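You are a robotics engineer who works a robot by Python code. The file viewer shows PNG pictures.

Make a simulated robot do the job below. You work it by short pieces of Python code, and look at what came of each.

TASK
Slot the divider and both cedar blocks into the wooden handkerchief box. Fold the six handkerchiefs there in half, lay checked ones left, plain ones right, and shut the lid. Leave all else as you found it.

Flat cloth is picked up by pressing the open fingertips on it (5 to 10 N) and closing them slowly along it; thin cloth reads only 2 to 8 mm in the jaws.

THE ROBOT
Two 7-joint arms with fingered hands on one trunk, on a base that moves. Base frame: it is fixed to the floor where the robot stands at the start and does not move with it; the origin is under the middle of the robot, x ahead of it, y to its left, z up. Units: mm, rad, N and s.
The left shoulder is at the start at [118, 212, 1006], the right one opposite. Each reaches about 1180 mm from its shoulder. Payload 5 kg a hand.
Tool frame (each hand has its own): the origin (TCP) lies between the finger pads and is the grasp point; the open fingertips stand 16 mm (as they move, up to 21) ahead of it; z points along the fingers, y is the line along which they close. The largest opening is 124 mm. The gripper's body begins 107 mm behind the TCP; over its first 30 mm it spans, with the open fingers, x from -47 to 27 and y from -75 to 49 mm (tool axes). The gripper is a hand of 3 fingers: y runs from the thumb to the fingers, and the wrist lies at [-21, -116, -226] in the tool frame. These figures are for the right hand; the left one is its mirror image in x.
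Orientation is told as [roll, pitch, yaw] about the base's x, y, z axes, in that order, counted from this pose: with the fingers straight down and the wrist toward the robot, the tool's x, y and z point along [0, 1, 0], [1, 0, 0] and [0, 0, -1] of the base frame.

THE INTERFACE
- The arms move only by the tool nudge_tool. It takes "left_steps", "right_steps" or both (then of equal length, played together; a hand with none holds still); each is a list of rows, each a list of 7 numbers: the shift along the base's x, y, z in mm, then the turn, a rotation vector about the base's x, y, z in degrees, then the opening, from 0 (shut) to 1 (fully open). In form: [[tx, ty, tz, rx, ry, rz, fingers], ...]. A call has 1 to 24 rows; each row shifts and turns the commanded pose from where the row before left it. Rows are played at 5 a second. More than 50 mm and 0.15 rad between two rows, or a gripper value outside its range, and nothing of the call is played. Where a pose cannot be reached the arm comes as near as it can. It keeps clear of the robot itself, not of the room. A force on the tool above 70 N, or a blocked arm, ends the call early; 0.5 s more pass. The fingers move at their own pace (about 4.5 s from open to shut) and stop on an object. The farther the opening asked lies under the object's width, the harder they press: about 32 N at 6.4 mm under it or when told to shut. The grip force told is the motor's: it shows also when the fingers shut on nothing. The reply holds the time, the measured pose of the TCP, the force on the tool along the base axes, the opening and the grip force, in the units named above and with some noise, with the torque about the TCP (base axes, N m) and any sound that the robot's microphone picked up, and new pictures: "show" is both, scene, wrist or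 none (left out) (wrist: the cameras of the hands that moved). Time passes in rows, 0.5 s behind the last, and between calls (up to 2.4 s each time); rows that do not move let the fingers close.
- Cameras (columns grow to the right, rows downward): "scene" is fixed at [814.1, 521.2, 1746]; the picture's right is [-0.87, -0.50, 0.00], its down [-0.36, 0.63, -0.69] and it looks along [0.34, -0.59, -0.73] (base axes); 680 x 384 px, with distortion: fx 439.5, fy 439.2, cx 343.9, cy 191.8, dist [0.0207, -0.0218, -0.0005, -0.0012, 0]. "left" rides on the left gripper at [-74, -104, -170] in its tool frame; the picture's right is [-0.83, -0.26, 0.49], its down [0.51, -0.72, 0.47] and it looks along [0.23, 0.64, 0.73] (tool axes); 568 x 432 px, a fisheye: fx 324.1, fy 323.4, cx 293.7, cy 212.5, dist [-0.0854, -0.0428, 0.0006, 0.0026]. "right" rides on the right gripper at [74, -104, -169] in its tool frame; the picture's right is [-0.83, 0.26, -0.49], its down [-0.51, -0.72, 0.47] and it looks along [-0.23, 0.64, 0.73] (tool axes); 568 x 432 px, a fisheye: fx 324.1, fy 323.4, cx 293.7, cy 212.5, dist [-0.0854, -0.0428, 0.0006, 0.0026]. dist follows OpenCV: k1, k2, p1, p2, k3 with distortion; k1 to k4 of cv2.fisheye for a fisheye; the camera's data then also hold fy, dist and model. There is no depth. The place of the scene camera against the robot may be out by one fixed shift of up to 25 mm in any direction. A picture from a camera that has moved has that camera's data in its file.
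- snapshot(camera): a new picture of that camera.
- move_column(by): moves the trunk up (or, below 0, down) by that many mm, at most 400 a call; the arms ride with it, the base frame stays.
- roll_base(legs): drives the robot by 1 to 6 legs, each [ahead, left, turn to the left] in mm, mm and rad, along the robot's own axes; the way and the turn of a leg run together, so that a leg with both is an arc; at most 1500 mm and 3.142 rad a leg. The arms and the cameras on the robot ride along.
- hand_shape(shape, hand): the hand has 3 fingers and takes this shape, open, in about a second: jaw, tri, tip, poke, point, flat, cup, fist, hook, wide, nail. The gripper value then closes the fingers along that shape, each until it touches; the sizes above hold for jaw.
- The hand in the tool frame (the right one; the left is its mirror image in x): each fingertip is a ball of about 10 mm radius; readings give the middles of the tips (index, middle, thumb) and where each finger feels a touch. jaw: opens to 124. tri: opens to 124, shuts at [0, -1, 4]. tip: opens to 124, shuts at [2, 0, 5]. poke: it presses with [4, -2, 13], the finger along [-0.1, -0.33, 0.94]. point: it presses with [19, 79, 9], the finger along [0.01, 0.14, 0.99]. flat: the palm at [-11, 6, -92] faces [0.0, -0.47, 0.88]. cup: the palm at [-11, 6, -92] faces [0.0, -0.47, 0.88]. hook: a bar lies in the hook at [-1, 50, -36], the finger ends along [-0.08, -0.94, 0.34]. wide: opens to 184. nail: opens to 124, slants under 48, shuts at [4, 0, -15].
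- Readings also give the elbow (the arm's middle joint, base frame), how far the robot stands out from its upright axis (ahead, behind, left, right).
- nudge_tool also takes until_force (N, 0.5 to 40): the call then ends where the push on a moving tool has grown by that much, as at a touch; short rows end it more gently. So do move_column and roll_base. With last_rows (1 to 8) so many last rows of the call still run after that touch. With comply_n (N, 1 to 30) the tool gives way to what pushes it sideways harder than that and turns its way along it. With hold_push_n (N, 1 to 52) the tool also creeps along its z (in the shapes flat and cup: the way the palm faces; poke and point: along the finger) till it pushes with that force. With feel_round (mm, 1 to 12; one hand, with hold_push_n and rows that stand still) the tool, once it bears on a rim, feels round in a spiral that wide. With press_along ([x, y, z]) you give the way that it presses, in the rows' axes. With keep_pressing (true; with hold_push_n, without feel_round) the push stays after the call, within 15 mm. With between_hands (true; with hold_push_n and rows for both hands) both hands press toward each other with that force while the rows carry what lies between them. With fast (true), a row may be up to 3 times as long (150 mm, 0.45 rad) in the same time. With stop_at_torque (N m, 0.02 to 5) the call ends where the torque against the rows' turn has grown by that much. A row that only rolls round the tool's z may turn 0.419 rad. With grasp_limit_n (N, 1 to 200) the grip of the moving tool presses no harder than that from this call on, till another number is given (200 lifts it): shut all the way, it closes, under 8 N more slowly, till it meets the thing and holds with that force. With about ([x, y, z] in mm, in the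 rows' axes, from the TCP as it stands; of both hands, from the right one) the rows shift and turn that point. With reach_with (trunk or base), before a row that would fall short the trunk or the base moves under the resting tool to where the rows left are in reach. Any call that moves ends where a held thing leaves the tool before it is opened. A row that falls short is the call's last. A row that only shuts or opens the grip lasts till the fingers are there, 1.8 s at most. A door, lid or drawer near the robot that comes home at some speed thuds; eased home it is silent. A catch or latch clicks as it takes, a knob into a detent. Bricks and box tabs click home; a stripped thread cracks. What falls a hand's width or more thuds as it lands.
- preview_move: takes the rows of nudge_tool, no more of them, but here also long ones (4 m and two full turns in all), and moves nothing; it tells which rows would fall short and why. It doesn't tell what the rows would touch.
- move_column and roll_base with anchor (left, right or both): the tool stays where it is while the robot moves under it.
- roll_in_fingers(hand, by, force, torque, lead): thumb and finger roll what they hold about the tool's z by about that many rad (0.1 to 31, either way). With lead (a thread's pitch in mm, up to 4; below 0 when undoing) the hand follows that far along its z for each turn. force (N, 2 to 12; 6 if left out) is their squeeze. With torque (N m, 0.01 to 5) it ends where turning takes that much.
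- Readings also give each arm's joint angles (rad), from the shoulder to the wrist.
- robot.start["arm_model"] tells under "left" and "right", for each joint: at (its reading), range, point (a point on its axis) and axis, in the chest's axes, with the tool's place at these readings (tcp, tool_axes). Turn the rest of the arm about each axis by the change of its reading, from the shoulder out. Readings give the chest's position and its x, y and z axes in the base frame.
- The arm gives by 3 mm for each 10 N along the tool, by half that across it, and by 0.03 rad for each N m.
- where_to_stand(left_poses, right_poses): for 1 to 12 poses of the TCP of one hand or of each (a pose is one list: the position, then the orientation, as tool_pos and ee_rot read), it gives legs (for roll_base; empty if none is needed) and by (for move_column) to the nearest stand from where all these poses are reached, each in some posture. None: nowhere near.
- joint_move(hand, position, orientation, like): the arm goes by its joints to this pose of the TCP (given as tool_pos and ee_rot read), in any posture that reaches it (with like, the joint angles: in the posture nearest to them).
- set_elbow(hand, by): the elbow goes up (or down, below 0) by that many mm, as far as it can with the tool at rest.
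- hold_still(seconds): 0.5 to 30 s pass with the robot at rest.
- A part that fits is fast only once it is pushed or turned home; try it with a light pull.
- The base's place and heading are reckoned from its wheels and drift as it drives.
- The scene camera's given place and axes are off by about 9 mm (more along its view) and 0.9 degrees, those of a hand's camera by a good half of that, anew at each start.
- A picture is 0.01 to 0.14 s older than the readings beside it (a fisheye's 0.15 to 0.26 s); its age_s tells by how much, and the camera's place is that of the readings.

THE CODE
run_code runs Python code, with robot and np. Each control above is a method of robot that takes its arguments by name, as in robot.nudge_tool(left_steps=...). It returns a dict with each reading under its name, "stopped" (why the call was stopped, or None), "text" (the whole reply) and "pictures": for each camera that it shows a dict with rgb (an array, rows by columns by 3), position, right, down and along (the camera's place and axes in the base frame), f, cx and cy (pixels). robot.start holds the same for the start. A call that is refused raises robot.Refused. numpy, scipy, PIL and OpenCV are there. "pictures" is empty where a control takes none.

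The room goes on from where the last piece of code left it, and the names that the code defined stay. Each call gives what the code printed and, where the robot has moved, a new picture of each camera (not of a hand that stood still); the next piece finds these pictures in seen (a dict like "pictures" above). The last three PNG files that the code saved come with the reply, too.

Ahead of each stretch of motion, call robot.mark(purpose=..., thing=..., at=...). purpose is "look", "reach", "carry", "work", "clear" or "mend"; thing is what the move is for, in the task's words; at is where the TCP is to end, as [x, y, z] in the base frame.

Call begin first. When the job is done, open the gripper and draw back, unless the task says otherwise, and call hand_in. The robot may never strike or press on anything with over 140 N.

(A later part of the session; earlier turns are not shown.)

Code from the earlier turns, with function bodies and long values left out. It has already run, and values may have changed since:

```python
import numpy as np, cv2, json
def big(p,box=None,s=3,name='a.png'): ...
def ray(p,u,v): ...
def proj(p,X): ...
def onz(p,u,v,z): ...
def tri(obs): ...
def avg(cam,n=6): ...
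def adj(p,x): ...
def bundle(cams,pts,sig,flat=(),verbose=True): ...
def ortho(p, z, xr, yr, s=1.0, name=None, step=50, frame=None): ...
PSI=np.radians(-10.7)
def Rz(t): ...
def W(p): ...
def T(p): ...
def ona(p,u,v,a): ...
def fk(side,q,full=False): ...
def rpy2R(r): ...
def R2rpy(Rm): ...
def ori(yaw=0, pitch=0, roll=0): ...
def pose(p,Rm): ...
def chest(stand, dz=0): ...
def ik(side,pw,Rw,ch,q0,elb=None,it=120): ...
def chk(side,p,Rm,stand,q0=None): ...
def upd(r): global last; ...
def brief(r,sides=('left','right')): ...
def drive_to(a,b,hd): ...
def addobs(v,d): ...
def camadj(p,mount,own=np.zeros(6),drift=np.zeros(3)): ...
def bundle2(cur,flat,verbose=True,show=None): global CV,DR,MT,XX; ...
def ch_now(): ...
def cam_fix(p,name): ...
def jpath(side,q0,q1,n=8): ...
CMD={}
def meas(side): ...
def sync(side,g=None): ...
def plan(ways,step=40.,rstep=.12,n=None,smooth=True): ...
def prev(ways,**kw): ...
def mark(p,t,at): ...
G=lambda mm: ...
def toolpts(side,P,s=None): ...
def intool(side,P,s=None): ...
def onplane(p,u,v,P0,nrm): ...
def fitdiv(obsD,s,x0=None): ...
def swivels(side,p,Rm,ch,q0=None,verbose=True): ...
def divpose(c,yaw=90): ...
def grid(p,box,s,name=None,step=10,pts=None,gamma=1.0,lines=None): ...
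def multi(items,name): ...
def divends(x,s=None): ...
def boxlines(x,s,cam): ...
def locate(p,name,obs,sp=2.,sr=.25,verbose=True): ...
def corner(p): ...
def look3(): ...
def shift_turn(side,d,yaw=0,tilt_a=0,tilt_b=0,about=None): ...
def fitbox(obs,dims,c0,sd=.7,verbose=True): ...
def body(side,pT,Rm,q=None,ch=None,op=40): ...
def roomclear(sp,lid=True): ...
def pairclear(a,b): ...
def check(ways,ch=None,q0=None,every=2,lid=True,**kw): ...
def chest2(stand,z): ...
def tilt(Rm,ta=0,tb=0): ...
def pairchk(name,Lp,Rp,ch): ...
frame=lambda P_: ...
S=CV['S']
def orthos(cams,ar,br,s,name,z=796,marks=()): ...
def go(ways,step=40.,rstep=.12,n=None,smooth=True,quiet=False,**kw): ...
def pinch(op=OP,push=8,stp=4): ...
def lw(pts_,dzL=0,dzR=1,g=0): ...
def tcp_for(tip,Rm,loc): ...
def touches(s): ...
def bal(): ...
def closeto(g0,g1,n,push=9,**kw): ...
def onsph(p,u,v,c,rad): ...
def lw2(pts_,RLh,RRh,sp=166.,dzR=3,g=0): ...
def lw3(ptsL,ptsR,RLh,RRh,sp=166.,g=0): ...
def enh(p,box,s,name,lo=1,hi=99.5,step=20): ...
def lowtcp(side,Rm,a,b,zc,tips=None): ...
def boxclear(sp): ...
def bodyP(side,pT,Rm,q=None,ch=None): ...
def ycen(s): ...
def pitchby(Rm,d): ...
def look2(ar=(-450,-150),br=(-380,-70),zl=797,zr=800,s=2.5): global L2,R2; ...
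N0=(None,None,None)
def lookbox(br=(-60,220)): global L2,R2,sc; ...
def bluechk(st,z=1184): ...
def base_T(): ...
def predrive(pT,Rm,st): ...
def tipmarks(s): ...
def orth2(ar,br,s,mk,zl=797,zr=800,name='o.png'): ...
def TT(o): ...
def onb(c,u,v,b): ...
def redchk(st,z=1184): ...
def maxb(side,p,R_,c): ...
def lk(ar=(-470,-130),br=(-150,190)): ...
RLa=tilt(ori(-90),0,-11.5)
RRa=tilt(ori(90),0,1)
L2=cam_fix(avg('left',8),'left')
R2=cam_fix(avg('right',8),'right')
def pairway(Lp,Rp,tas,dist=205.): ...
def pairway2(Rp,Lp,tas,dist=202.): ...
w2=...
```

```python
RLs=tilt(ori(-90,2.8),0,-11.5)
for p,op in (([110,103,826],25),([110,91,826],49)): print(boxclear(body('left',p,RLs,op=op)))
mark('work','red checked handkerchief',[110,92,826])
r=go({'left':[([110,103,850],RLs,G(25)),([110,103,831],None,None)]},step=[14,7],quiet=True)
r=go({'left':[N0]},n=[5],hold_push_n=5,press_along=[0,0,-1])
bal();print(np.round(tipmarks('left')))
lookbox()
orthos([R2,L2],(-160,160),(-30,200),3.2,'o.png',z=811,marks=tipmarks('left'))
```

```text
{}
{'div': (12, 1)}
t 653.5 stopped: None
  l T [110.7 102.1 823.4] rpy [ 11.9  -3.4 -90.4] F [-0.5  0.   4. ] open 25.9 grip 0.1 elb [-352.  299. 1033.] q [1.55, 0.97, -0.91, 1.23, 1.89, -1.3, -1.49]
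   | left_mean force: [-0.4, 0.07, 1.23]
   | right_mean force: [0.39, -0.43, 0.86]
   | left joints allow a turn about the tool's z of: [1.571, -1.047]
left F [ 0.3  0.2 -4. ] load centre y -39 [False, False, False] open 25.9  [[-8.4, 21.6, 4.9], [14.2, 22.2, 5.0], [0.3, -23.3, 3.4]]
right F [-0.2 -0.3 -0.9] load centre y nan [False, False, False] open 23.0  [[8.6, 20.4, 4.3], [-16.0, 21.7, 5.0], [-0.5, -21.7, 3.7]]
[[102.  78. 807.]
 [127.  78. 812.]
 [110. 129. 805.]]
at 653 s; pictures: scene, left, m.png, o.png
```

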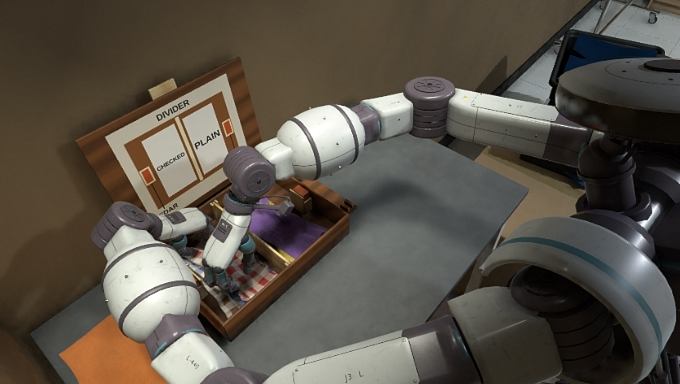

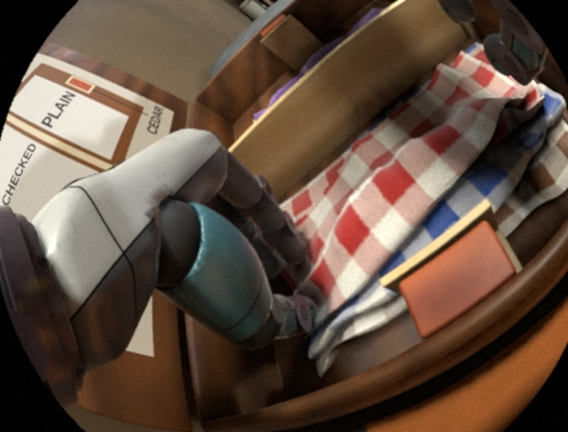

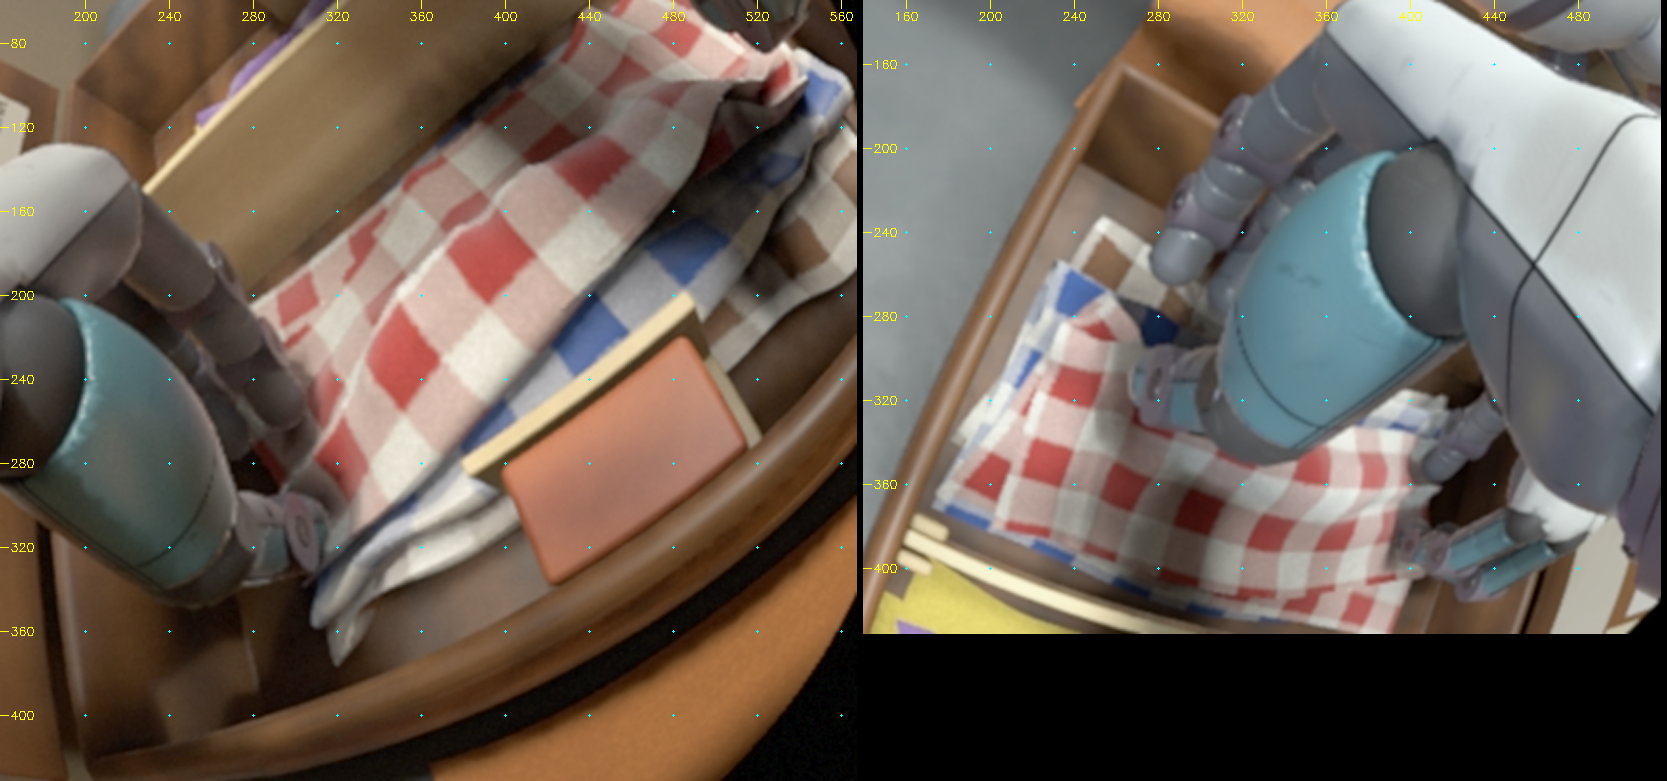

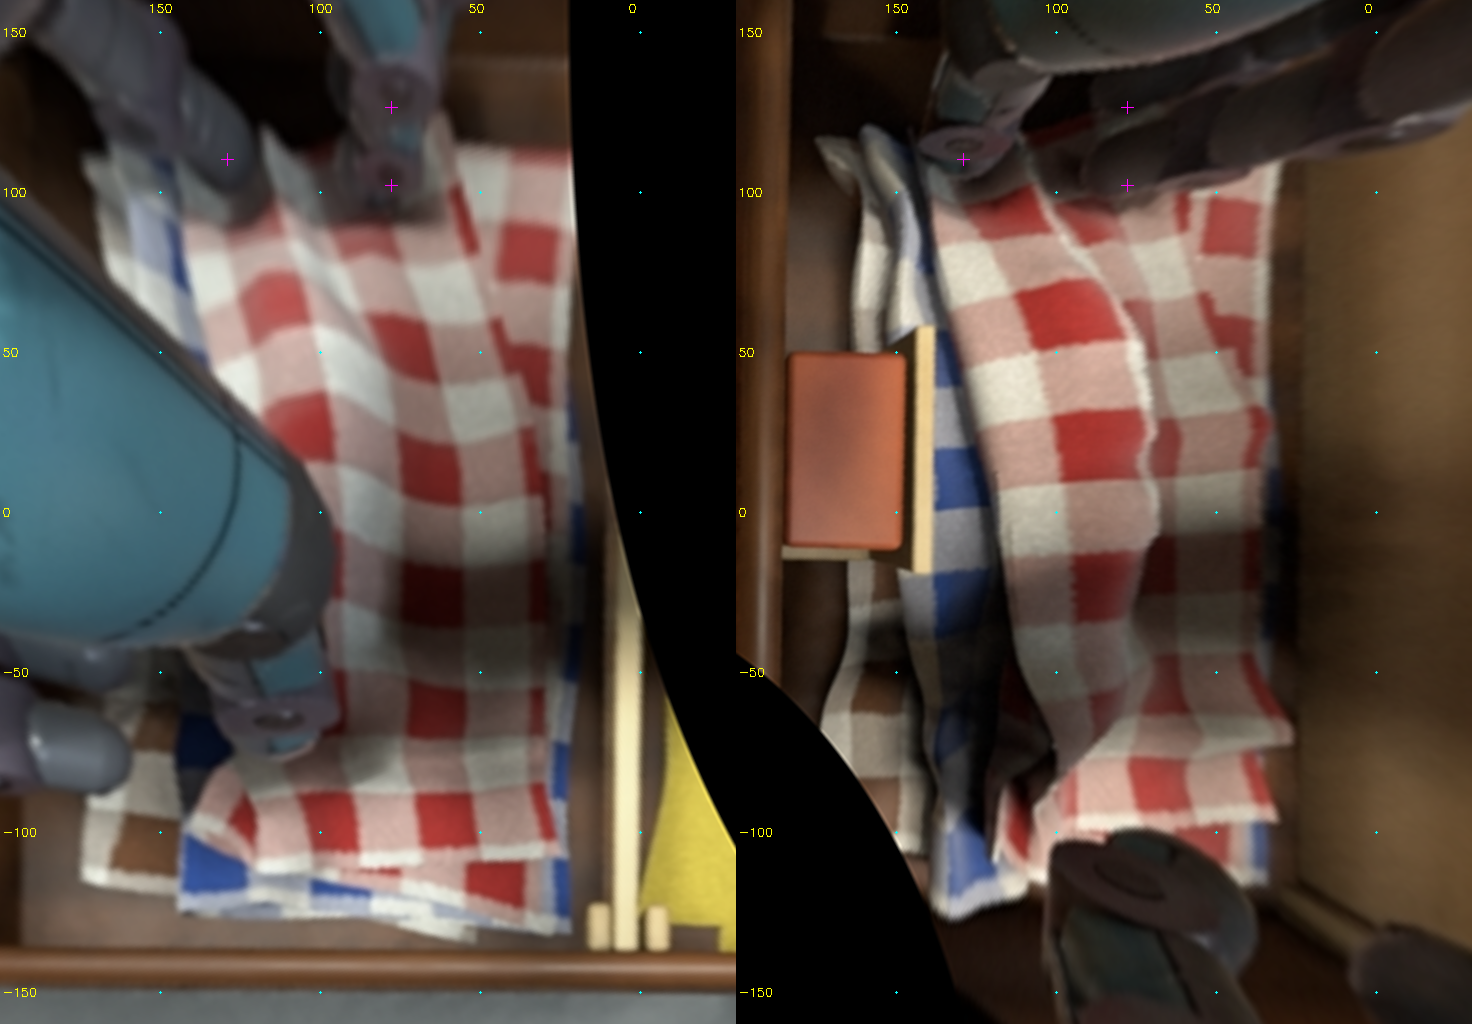

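```python
RLs=tilt(ori(-90,1.2),0,-11.5)
r=go({'left':[(None,RLs,None),N0]},n=[2,3],hold_push_n=5.5,press_along=[0,0,-1],quiet=True)
bal()
z=T(CMD['left'][0])[2]
r=go({'left':[([110,103-2.7*k,z],None,G(25+5.4*k)) for k in (1,2,3,4)]+[N0]},n=[1,1,1,1,1],hold_push_n=5.5,press_along=[0,0,-1])
bal()
lookbox()
orthos([R2,L2],(-160,160),(-30,200),3.2,'o.png',z=811,marks=tipmarks('left'))
```

```text
left F [ 1.6  0.7 -6.9] load centre y -9 [False, False, False] open 23.4  [[-8.0, 21.1, 4.9], [14.2, 22.2, 5.0], [-0.2, -23.2, 4.1]]
right F [-0.6 -0.5 -0.8] load centre y nan [False, False, False] open 23.0  [[8.6, 20.4, 4.3], [-16.0, 21.7, 5.0], [-0.5, -21.7, 3.7]]
t 656.2 stopped: None
  l T [110.1  90.8 822.6] rpy [ 11.8  -1.5 -89.9] F [-0.3 -0.7  6.4] open 51.5 grip 7.6 elb [-350.  297. 1033.] q [1.55, 0.97, -0.92, 1.26, 1.84, -1.28, -1.44]
   | left joints allow a turn about the tool's z of: [1.222, -0.873]
left F [ 1.   0.8 -6.3] load centre y -45 [False, False, False] open 51.5  [[-9.2, 38.4, 5.4], [14.5, 33.1, 5.3], [0.4, -36.3, 3.9]]
right F [-0.5 -0.5 -0.7] load centre y nan [False, False, False] open 23.0  [[8.6, 20.4, 4.3], [-16.0, 21.7, 5.0], [-0.5, -21.7, 3.7]]
at 657 s; pictures: scene, left, m.png, o.png
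```

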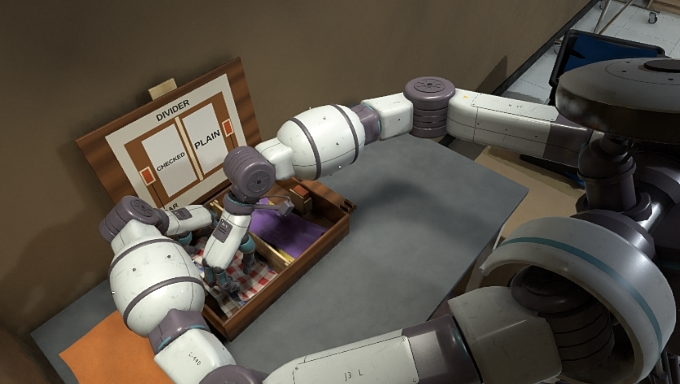

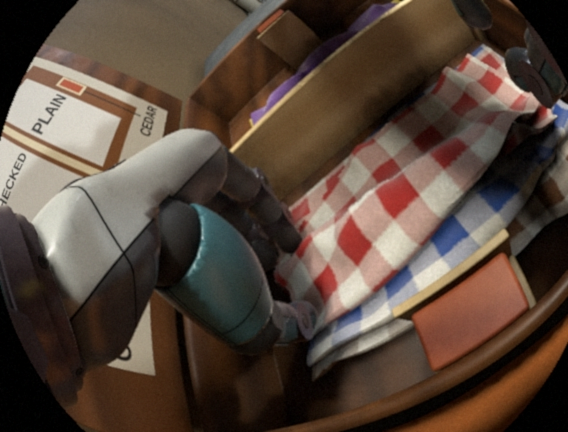

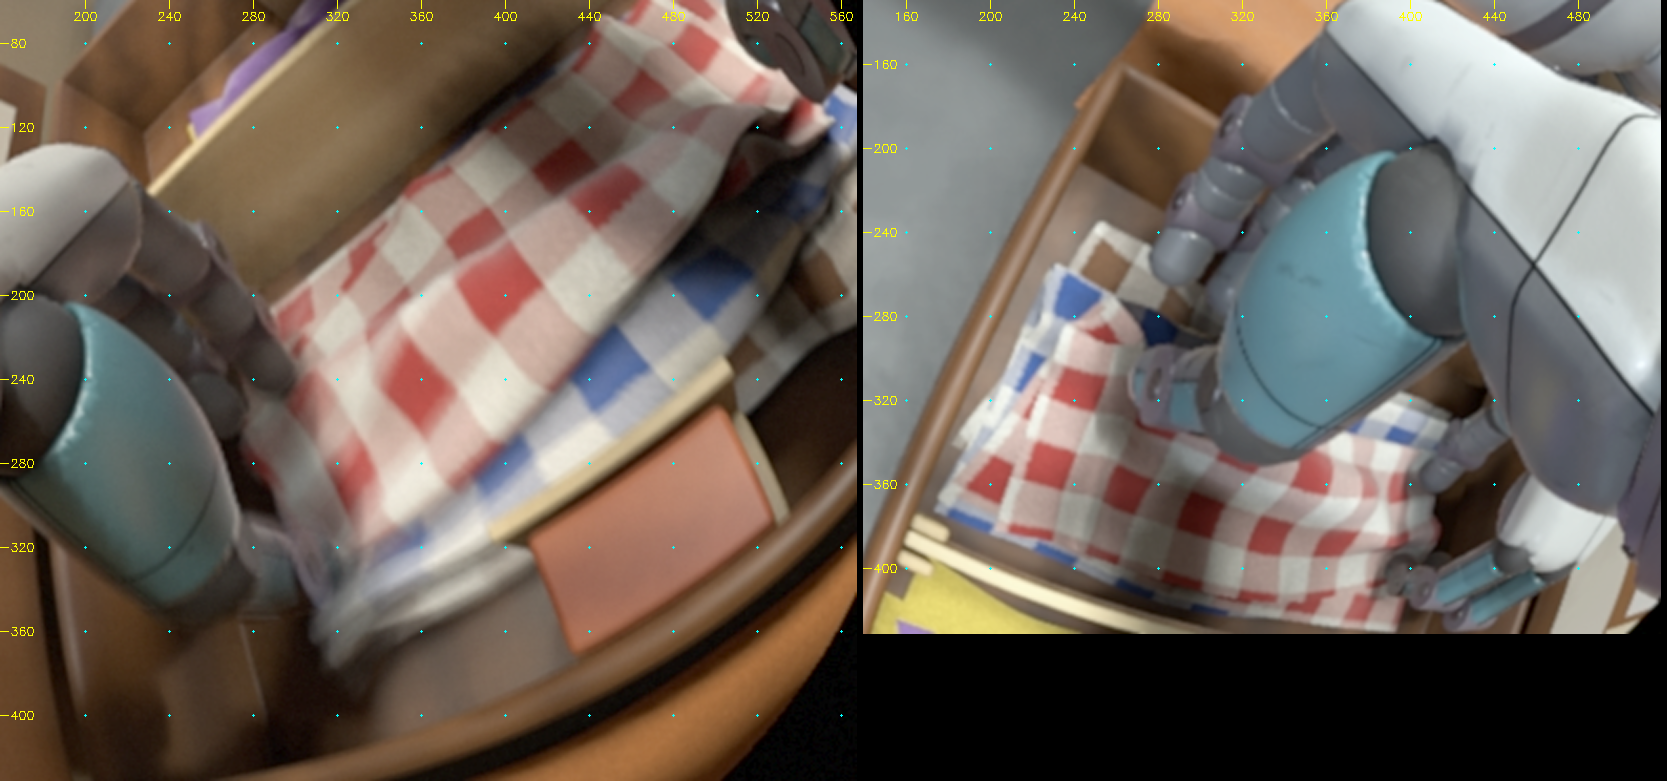

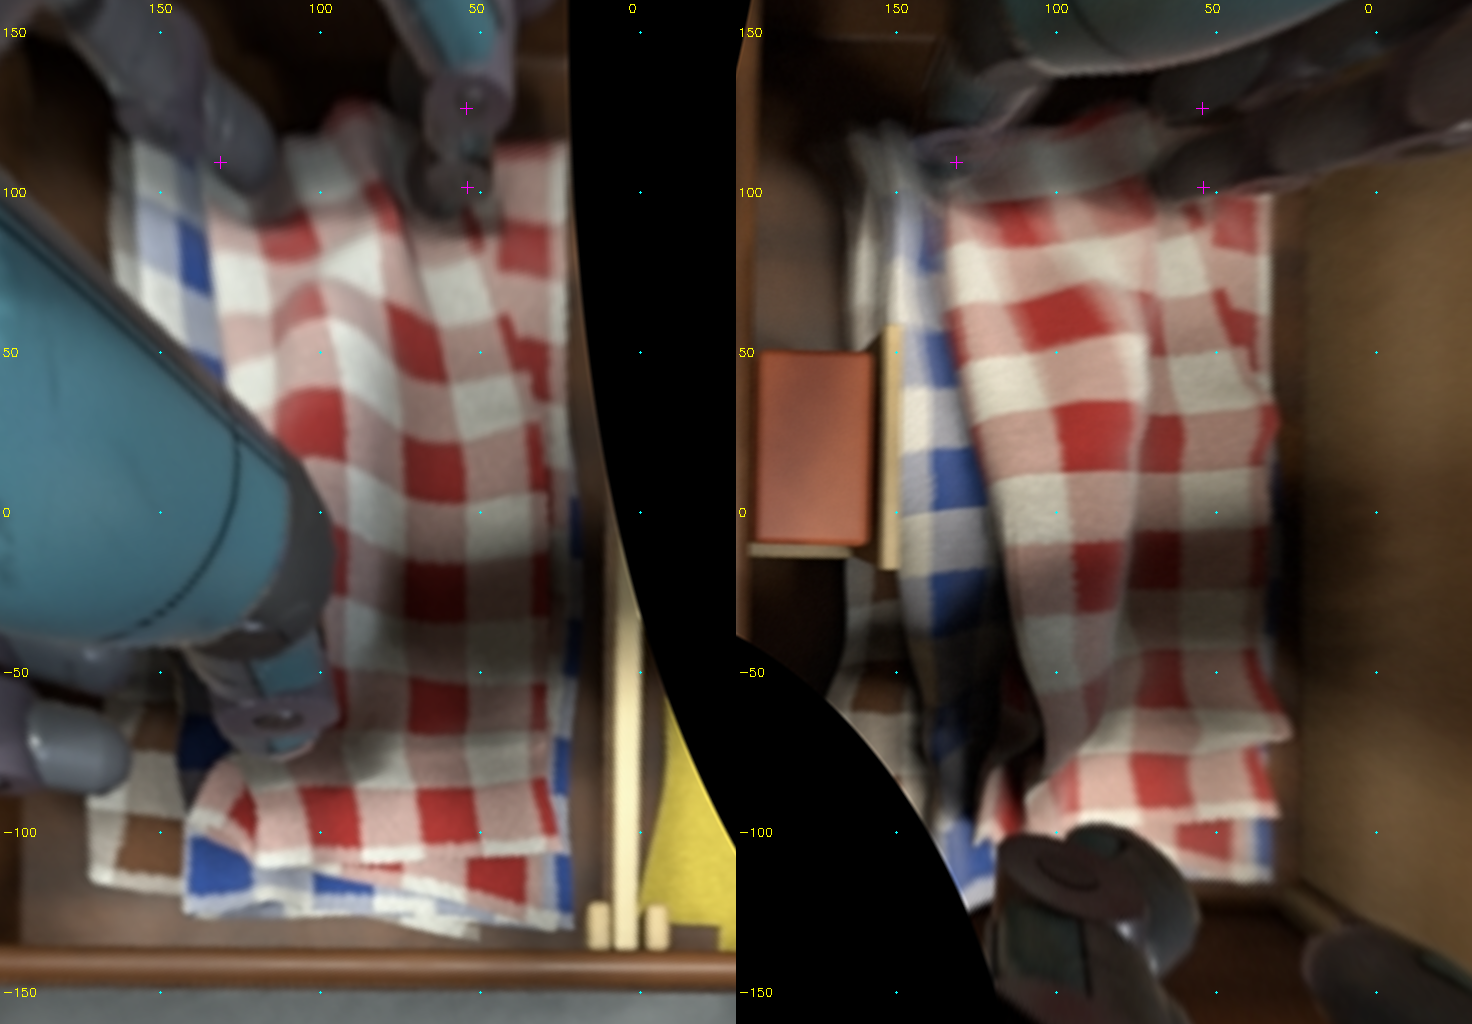

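```python
mark('clear','red checked handkerchief',[100,105,900])
r=go({'left':[([110,92,838],None,G(50)),([100,105,900],None,G(30))]},step=[8,18])
lookbox()
orthos([R2,L2],(-160,160),(-30,200),3.2,'o.png',z=811)
```

```text
t 658.7 stopped: None
  l T [100.  103.6 899.2] rpy [ 11.8  -1.8 -89.8] F [-0.3  0.1  0.3] open 30.5 grip 0.0 elb [-355.  312. 1062.] q [1.62, 1.02, -0.9, 1.32, 1.87, -1.36, -1.37]
   | left joints allow a turn about the tool's z of: [1.92, -1.222]
at 659 s; pictures: scene, left, m.png, o.png
```

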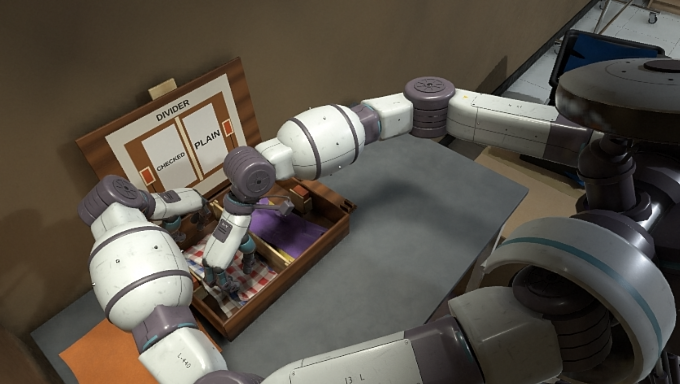

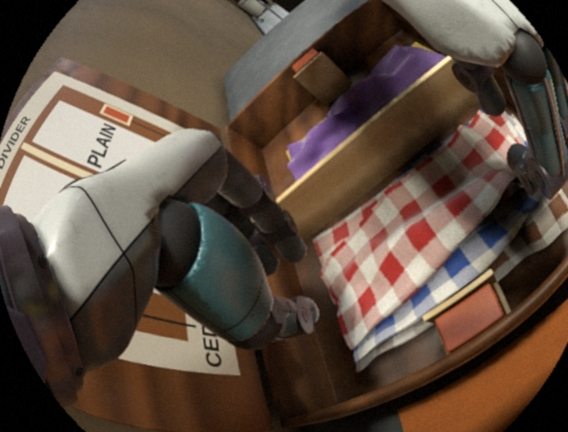

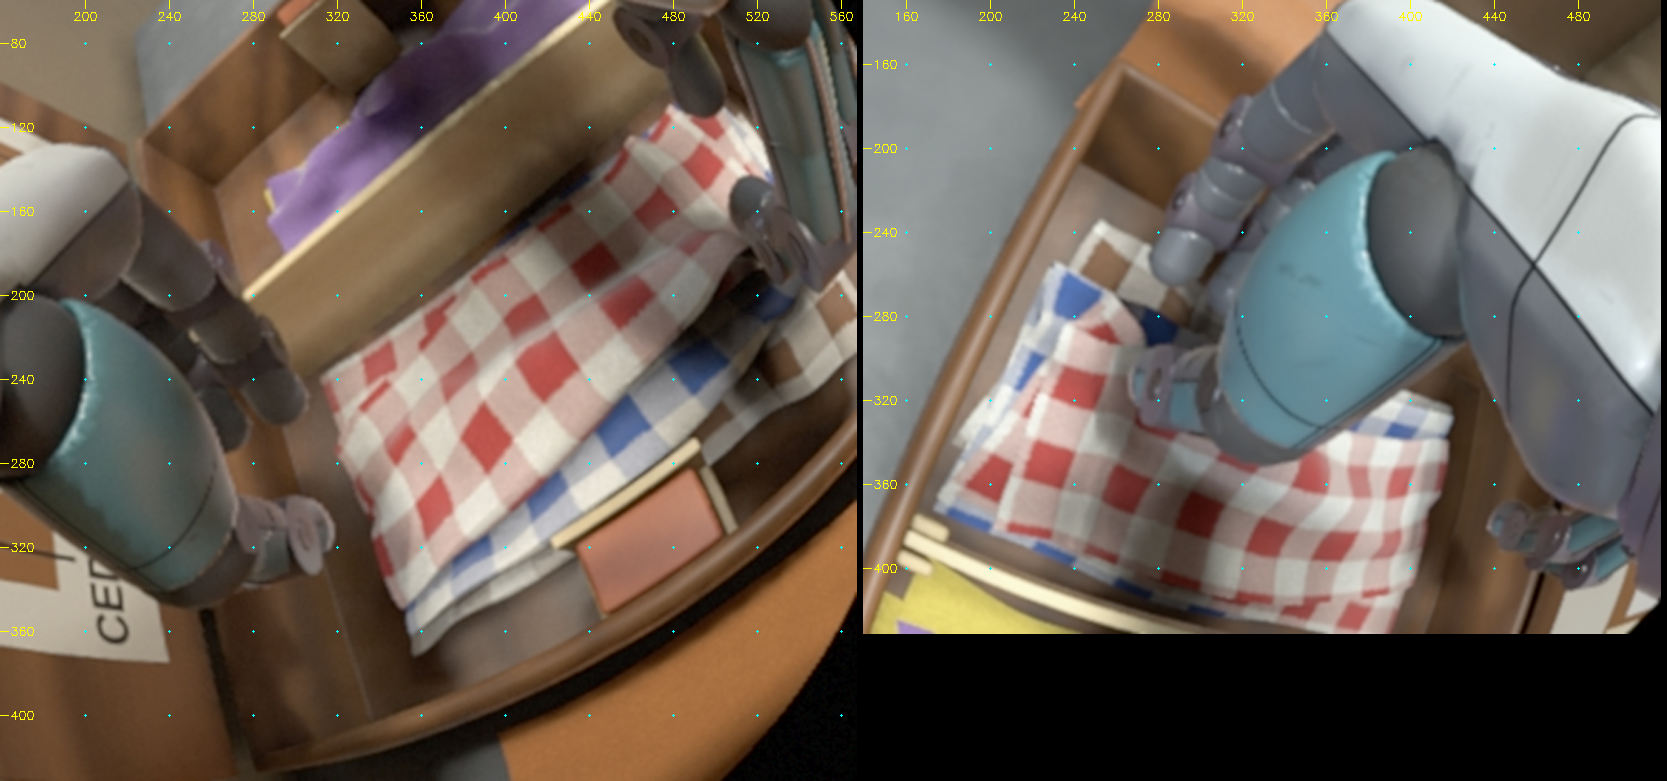

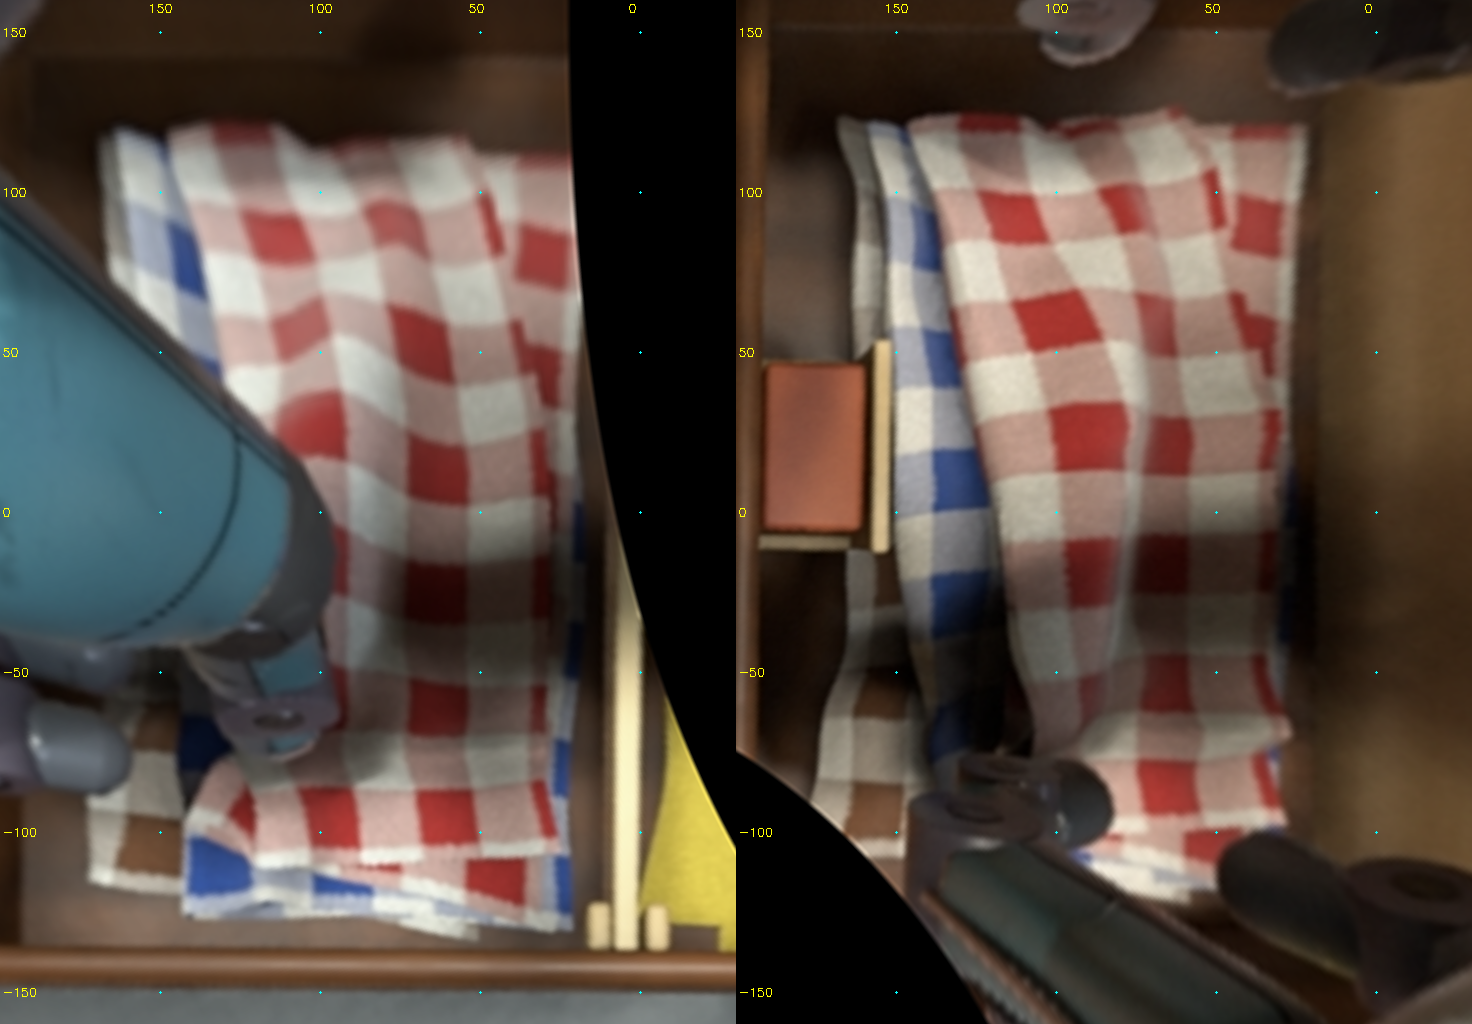

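```python
RLt=ori(-20,8);RRt=ori(90,8)
def thumb_tcp(side,c,Rm,op=8):
    m=1 if side=='right' else -1
    return np.array(c)-(Rm@np.array([4*m,-op/2-15,16]))@Rz(PSI)
pL=thumb_tcp('left',[-113,352,797],RLt);print(pL)
ways={'left':[([70,150,925],None,G(8)),([-30,290,915],ori(-45,6),G(8)),(pL+[0,0,30],RLt,G(8)),(pL+[0,0,3],None,None),(pL+[-285,0,3],None,None)],
      'right':[([-130,95,925],None,G(8)),([-240,70,925],ori(90,4),G(8)),([-290,70,915],RRt,G(8)),N0,N0]}
_=prev(ways,step=30);check(ways,step=30,every=2)
```

```text
[-96.  350.1 815.5]
27 rows; every row is in reach
left fingertips at the last pose, as now bent (base frame): [[1036.0, 463.0, 816.0], [1049.0, 483.0, 817.0], [997.0, 496.0, 811.0]]
right fingertips at the last pose, as now bent (base frame): [[1051.0, 214.0, 913.0], [1076.0, 211.0, 913.0], [1052.0, 171.0, 909.0]]
0 (71, 14, 7) l e0 elb[-363, 320, 1069] {} | r e0 elb[-206, -418, 1122] {}
2 (101, 14, 7) l e0 elb[-386, 338, 1079] {} | r e0 elb[-203, -436, 1132] {}
4 (136, 7, 7) l e0 elb[-433, 368, 1091] {} | r e0 elb[-202, -459, 1127] {}
6 (172, 11, 7) l e0 elb[-485, 393, 1113] {} | r e0 elb[-202, -480, 1123] {}
8 (195, 11, 2) l e0 elb[-533, 410, 1145] {'left': (25, 17)} | r e0 elb[-203, -497, 1117] {}
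10 (204, 11, 2) l e0 elb[-578, 419, 1183] {'left': (16, 15)} | r e0 elb[-204, -507, 1111] {}
12 (201, 11, 2) l e0 elb[-616, 420, 1223] {'left': (9, 14)} | r e0 elb[-206, -511, 1102] {}
14 (185, 11, 2) l e0 elb[-627, 418, 1240] {'left': (13, 15)} | r e0 elb[-207, -514, 1093] {}
16 (183, 11, 1) l e0 elb[-621, 419, 1230] {'left': (12, 14)} | r e0 elb[-207, -514, 1093] {}
18 (181, 11, 1) l e0 elb[-635, 418, 1242] {'left': (13, 15)} | r e0 elb[-207, -514, 1093] {}
20 (183, 11, 1) l e0 elb[-663, 415, 1261] {'left': (14, 14)} | r e0 elb[-207, -514, 1093] {}
22 (196, 11, 1) l e0 elb[-710, 407, 1277] {'left': (17, 14)} | r e0 elb[-207, -514, 1093] {}
24 (207, 2, 1) l e0 elb[-777, 390, 1285] {'left': (18, 10)} | r e0 elb[-207, -514, 1093] {}
26 (217, 2, 1) l e0 elb[-863, 354, 1286] {'left': (18, 10)} | r e0 elb[-207, -514, 1093] {}
at 659 s; pictures: scene
```

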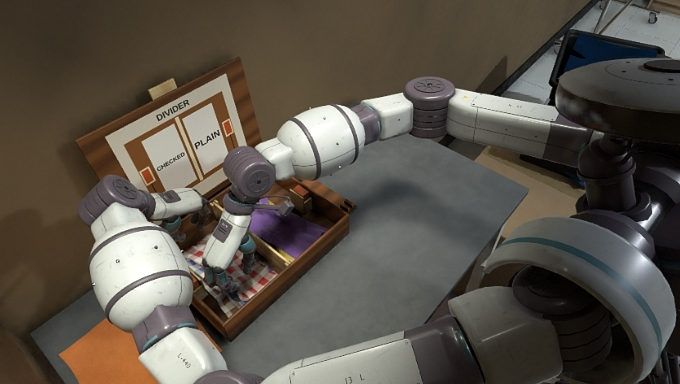

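```python
RLt=ori(5,8)
pL=thumb_tcp('left',[-113,352,797],RLt);print(pL)
ways={'left':[([65,150,925],ori(-72,2),G(8)),([-35,275,915],ori(-25,6),G(8)),(pL+[0,0,30],RLt,G(8)),(pL+[0,0,3],None,None),(pL+[-285,0,3],None,None)],
      'right':[([-150,85,925],None,G(8)),([-250,70,925],ori(90,4),G(8)),([-290,70,915],RRt,G(8)),N0,N0]}
_=prev(ways,step=30);check(ways,step=30,every=2)
```

```text
[-96.8 357.4 815.5]
28 rows; every row is in reach
left fingertips at the last pose, as now bent (base frame): [[1043.0, 479.0, 816.0], [1047.0, 503.0, 817.0], [995.0, 493.0, 811.0]]
right fingertips at the last pose, as now bent (base frame): [[1052.0, 214.0, 913.0], [1076.0, 210.0, 913.0], [1053.0, 171.0, 909.0]]
0 (71, 14, 7) l e0 elb[-360, 318, 1068] {} | r e0 elb[-206, -421, 1120] {}
2 (99, 14, 7) l e0 elb[-376, 332, 1078] {} | r e0 elb[-203, -443, 1130] {}
4 (120, 11, 7) l e0 elb[-414, 357, 1089] {} | r e0 elb[-202, -460, 1130] {}
6 (126, 11, 7) l e0 elb[-475, 389, 1112] {} | r e0 elb[-202, -478, 1126] {}
8 (134, 11, 7) l e0 elb[-536, 411, 1149] {'left': (24, 17)} | r e0 elb[-202, -492, 1121] {}
10 (140, 11, 7) l e0 elb[-585, 420, 1189] {'left': (15, 17)} | r e0 elb[-204, -503, 1115] {}
12 (145, 11, 2) l e0 elb[-623, 420, 1227] {'left': (15, 17)} | r e0 elb[-205, -508, 1107] {}
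14 (143, 11, 2) l e0 elb[-641, 417, 1250] {'left': (18, 17)} | r e0 elb[-207, -512, 1097] {}
16 (135, 11, 1) l e0 elb[-632, 419, 1233] {'left': (16, 17)} | r e0 elb[-207, -514, 1093] {}
18 (132, 11, 1) l e0 elb[-639, 419, 1239] {'left': (16, 17)} | r e0 elb[-207, -514, 1093] {}
20 (126, 11, 1) l e0 elb[-659, 416, 1256] {'left': (19, 17)} | r e0 elb[-207, -514, 1093] {}
22 (128, 11, 1) l e0 elb[-695, 409, 1276] {'left': (26, 17)} | r e0 elb[-207, -514, 1093] {}
24 (149, 11, 1) l e0 elb[-749, 395, 1294] {} | r e0 elb[-207, -514, 1093] {}
26 (199, 11, 2) l e0 elb[-820, 367, 1311] {} | r e0 elb[-207, -514, 1093] {}
27 (232, 7, 1) l e0 elb[-858, 345, 1322] {} | r e0 elb[-207, -514, 1093] {}
at 659 s; pictures: scene
```

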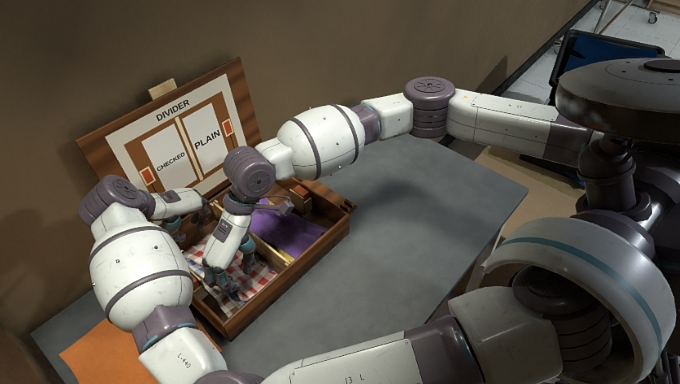

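```python
mark('reach','orange plain handkerchief',pL)
r=go({s:ways[s][:3] for s in ways},step=[26,30,24])
L2=cam_fix(avg('left',8),'left');R2=cam_fix(avg('right',8),'right');sc=dict(S,rgb=avg('scene',6)['rgb'])
orthos([sc,L2,R2],(-200,160),(170,520),1.7,'o.png',z=798,marks=tipmarks('left'))
multi([(sc,(130,170,350,350),4.5,dict(step=20,gamma=.8))],'m.png')
```

```text
t 662.7 stopped: None
  l T [-96.  355.7 845.1] rpy [ 0.4 -8.6  5.1] F [-0.2  0.2  0.3] open 9.7 grip 0.0 elb [-641.  419. 1241.] q [1.29, 1.8, -1.16, 1.92, 1.0, -0.42, 0.78]
  r T [-289.3   70.1  915. ] rpy [ 0.2 -8.4 89.9] F [ 0.4 -0.2  0.7] open 6.5 grip 0.0 elb [-207. -515. 1091.] q [1.95, 0.06, -1.54, 1.95, 1.22, -0.88, 0.28]
   | left joints allow a turn about the tool's z of: [0.0, -2.618]
   | right joints allow a turn about the tool's z of: [2.618, -2.618]
at 663 s; pictures: scene, right, left, o.png, m.png
```

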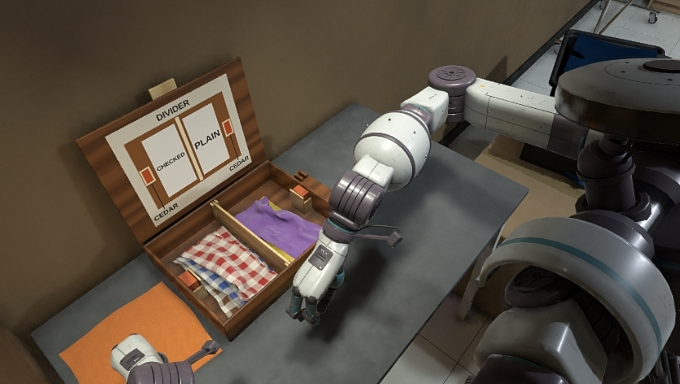

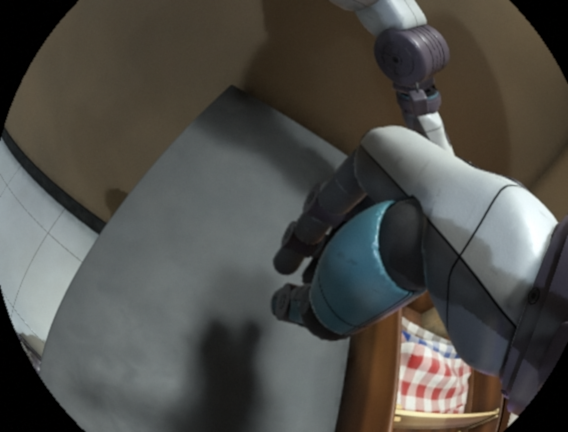

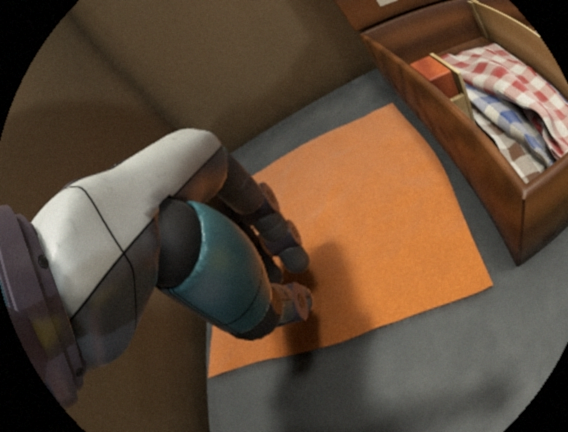

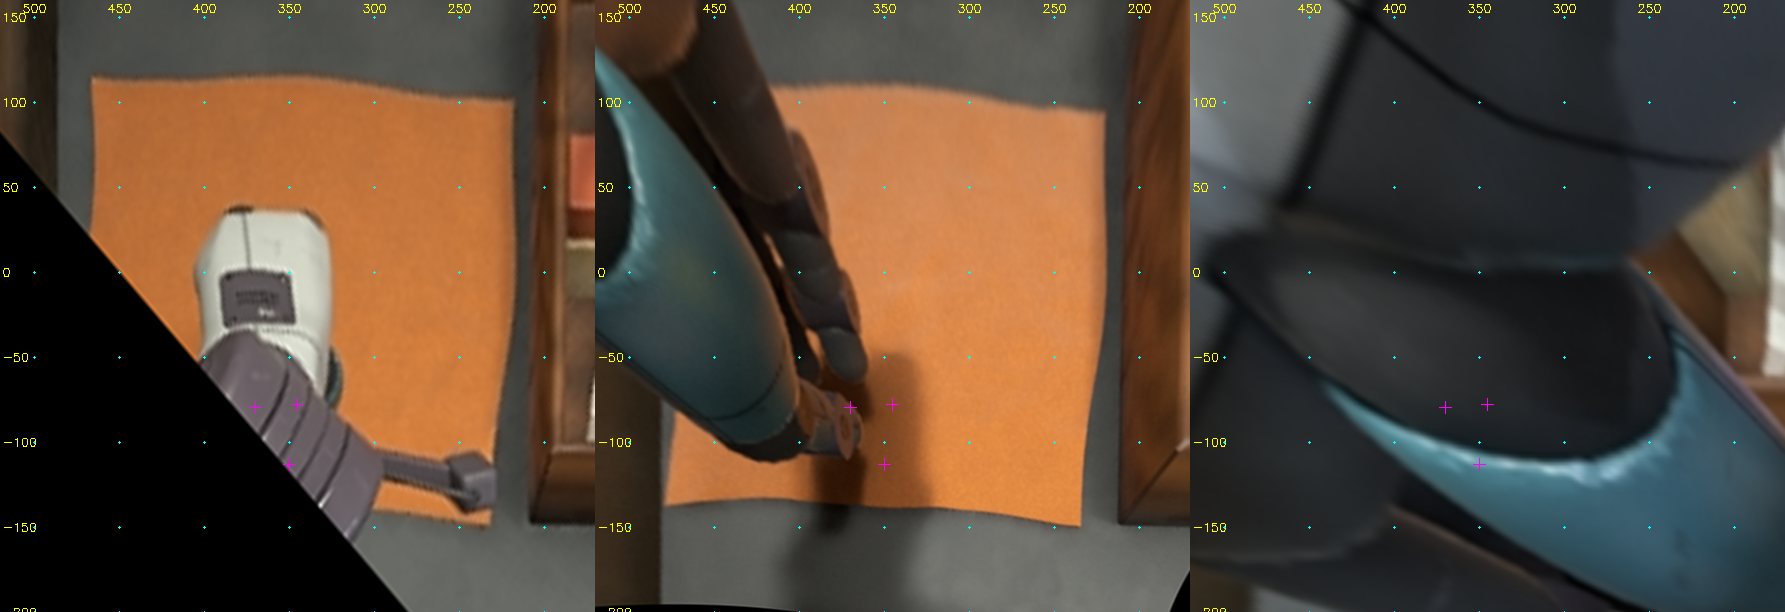

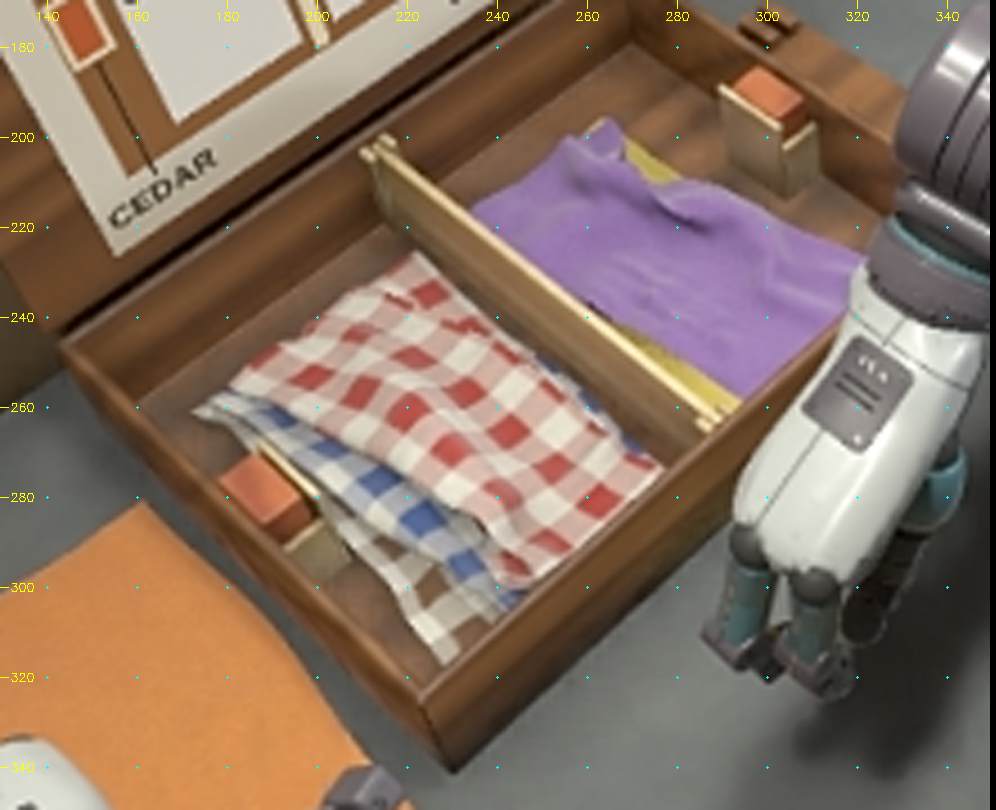

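```python
pL=thumb_tcp('left',[-108,349,797],RLt)
r=go({'left':[(pL+[0,0,2],None,None)]},step=9,quiet=True)
r=go({'left':[N0]},n=[4],hold_push_n=7,press_along=[0,0,-1],quiet=True)
bal()
z=T(CMD['left'][0])[2]
mark('carry','orange plain handkerchief',pL+[-288,0,0])
r=go({'left':[([pL[0]-144,pL[1],z],None,None)]},step=11,hold_push_n=7,press_along=[0,0,-1])
L2=cam_fix(avg('left',8),'left');R2=cam_fix(avg('right',8),'right');sc=dict(S,rgb=avg('scene',6)['rgb'])
orthos([sc,L2,R2],(-330,30),(170,520),1.7,'o.png',z=798,marks=tipmarks('left'))
```

```text
left F [ 0.6 -0.5 -9.2] load centre y -15 [False, False, True] open 7.9  [[-9.5, 14.2, 4.6], [14.3, 13.9, 5.0], [0.1, -13.8, 3.2]]
right F [-0.7 -0.2 -0.7] load centre y nan [False, False, False] open 6.5  [[9.7, 13.5, 6.2], [-16.2, 13.7, 4.6], [0.1, -15.3, 3.9]]
t 668.4 stopped: None
  l T [-233.6  352.1  817.9] rpy [ 0.2 -8.5  5. ] F [3.5 0.9 6.6] open 7.8 grip 0.2 elb [-736.  400. 1288.] q [1.43, 2.02, -1.51, 2.12, 0.59, -0.27, 1.13]
   | left_touch: [-, -, [-3.5, -20.7, 17.3]]
   | left joints allow a turn about the tool's z of: [5.411, -2.269]
at 668 s; pictures: scene, left, o.png
```

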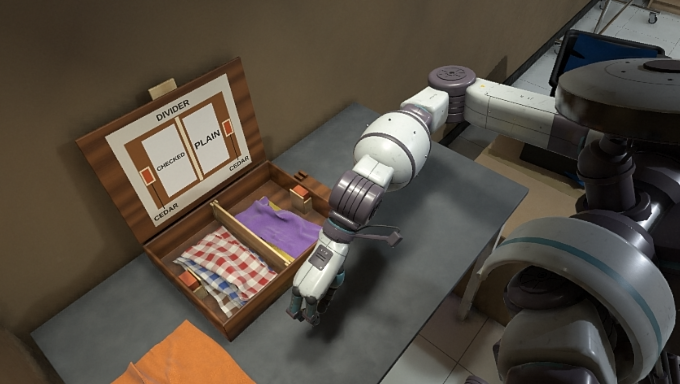

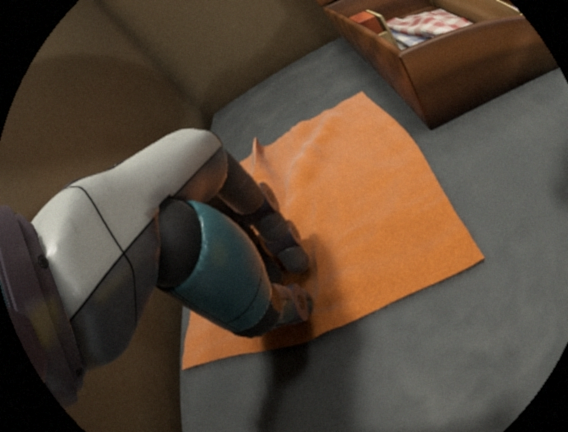

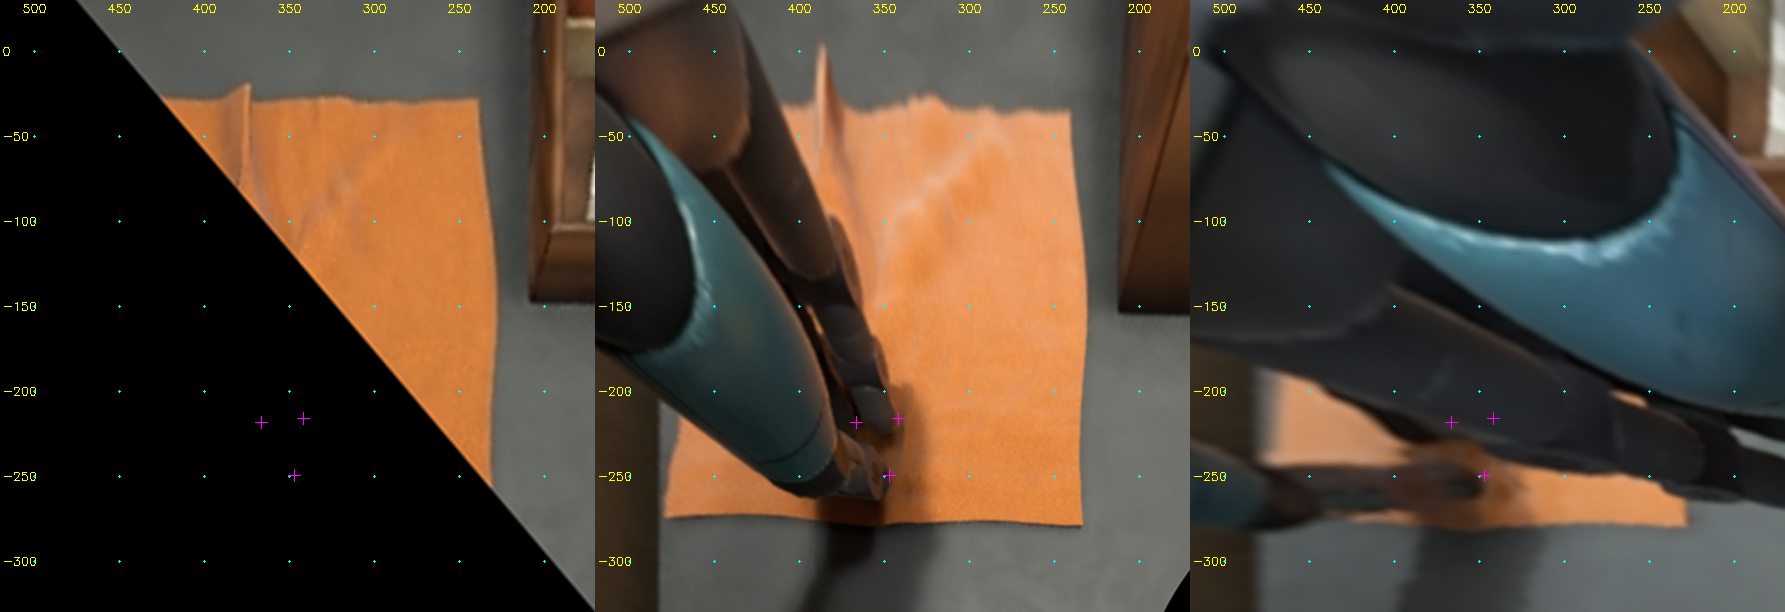

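```python
z=T(CMD['left'][0])[2]
w={'left':[([pL[0]-289,pL[1]-4,z],None,None)]}
_=prev(w,step=11)
r=go(w,step=11,hold_push_n=7,press_along=[0,0,-1])
L2=cam_fix(avg('left',8),'left');R2=cam_fix(avg('right',8),'right');sc=dict(S,rgb=avg('scene',6)['rgb'])
orthos([L2,R2],(-470,-130),(170,520),2.3,'o.png',z=798,marks=tipmarks('left'))
```

```text
14 rows; every row is in reach
left fingertips at the last pose, as now bent (base frame): [[1033.0, 472.0, 811.0], [1036.0, 496.0, 811.0], [1004.0, 485.0, 808.0]]
t 671.8 stopped: None
  l T [-378.7  347.3  817.3] rpy [ 0.3 -8.4  4.9] F [3.3 0.9 6.8] open 10.0 grip 0.1 elb [-861.  346. 1315.] q [1.59, 2.3, -1.8, 2.28, 0.41, -0.14, 1.12]
   | left_touch: [-, -, [-3.5, -20.5, 15.9]]
   | left joints allow a turn about the tool's z of: [5.061, -2.443]
at 672 s; pictures: scene, left, o.png
```

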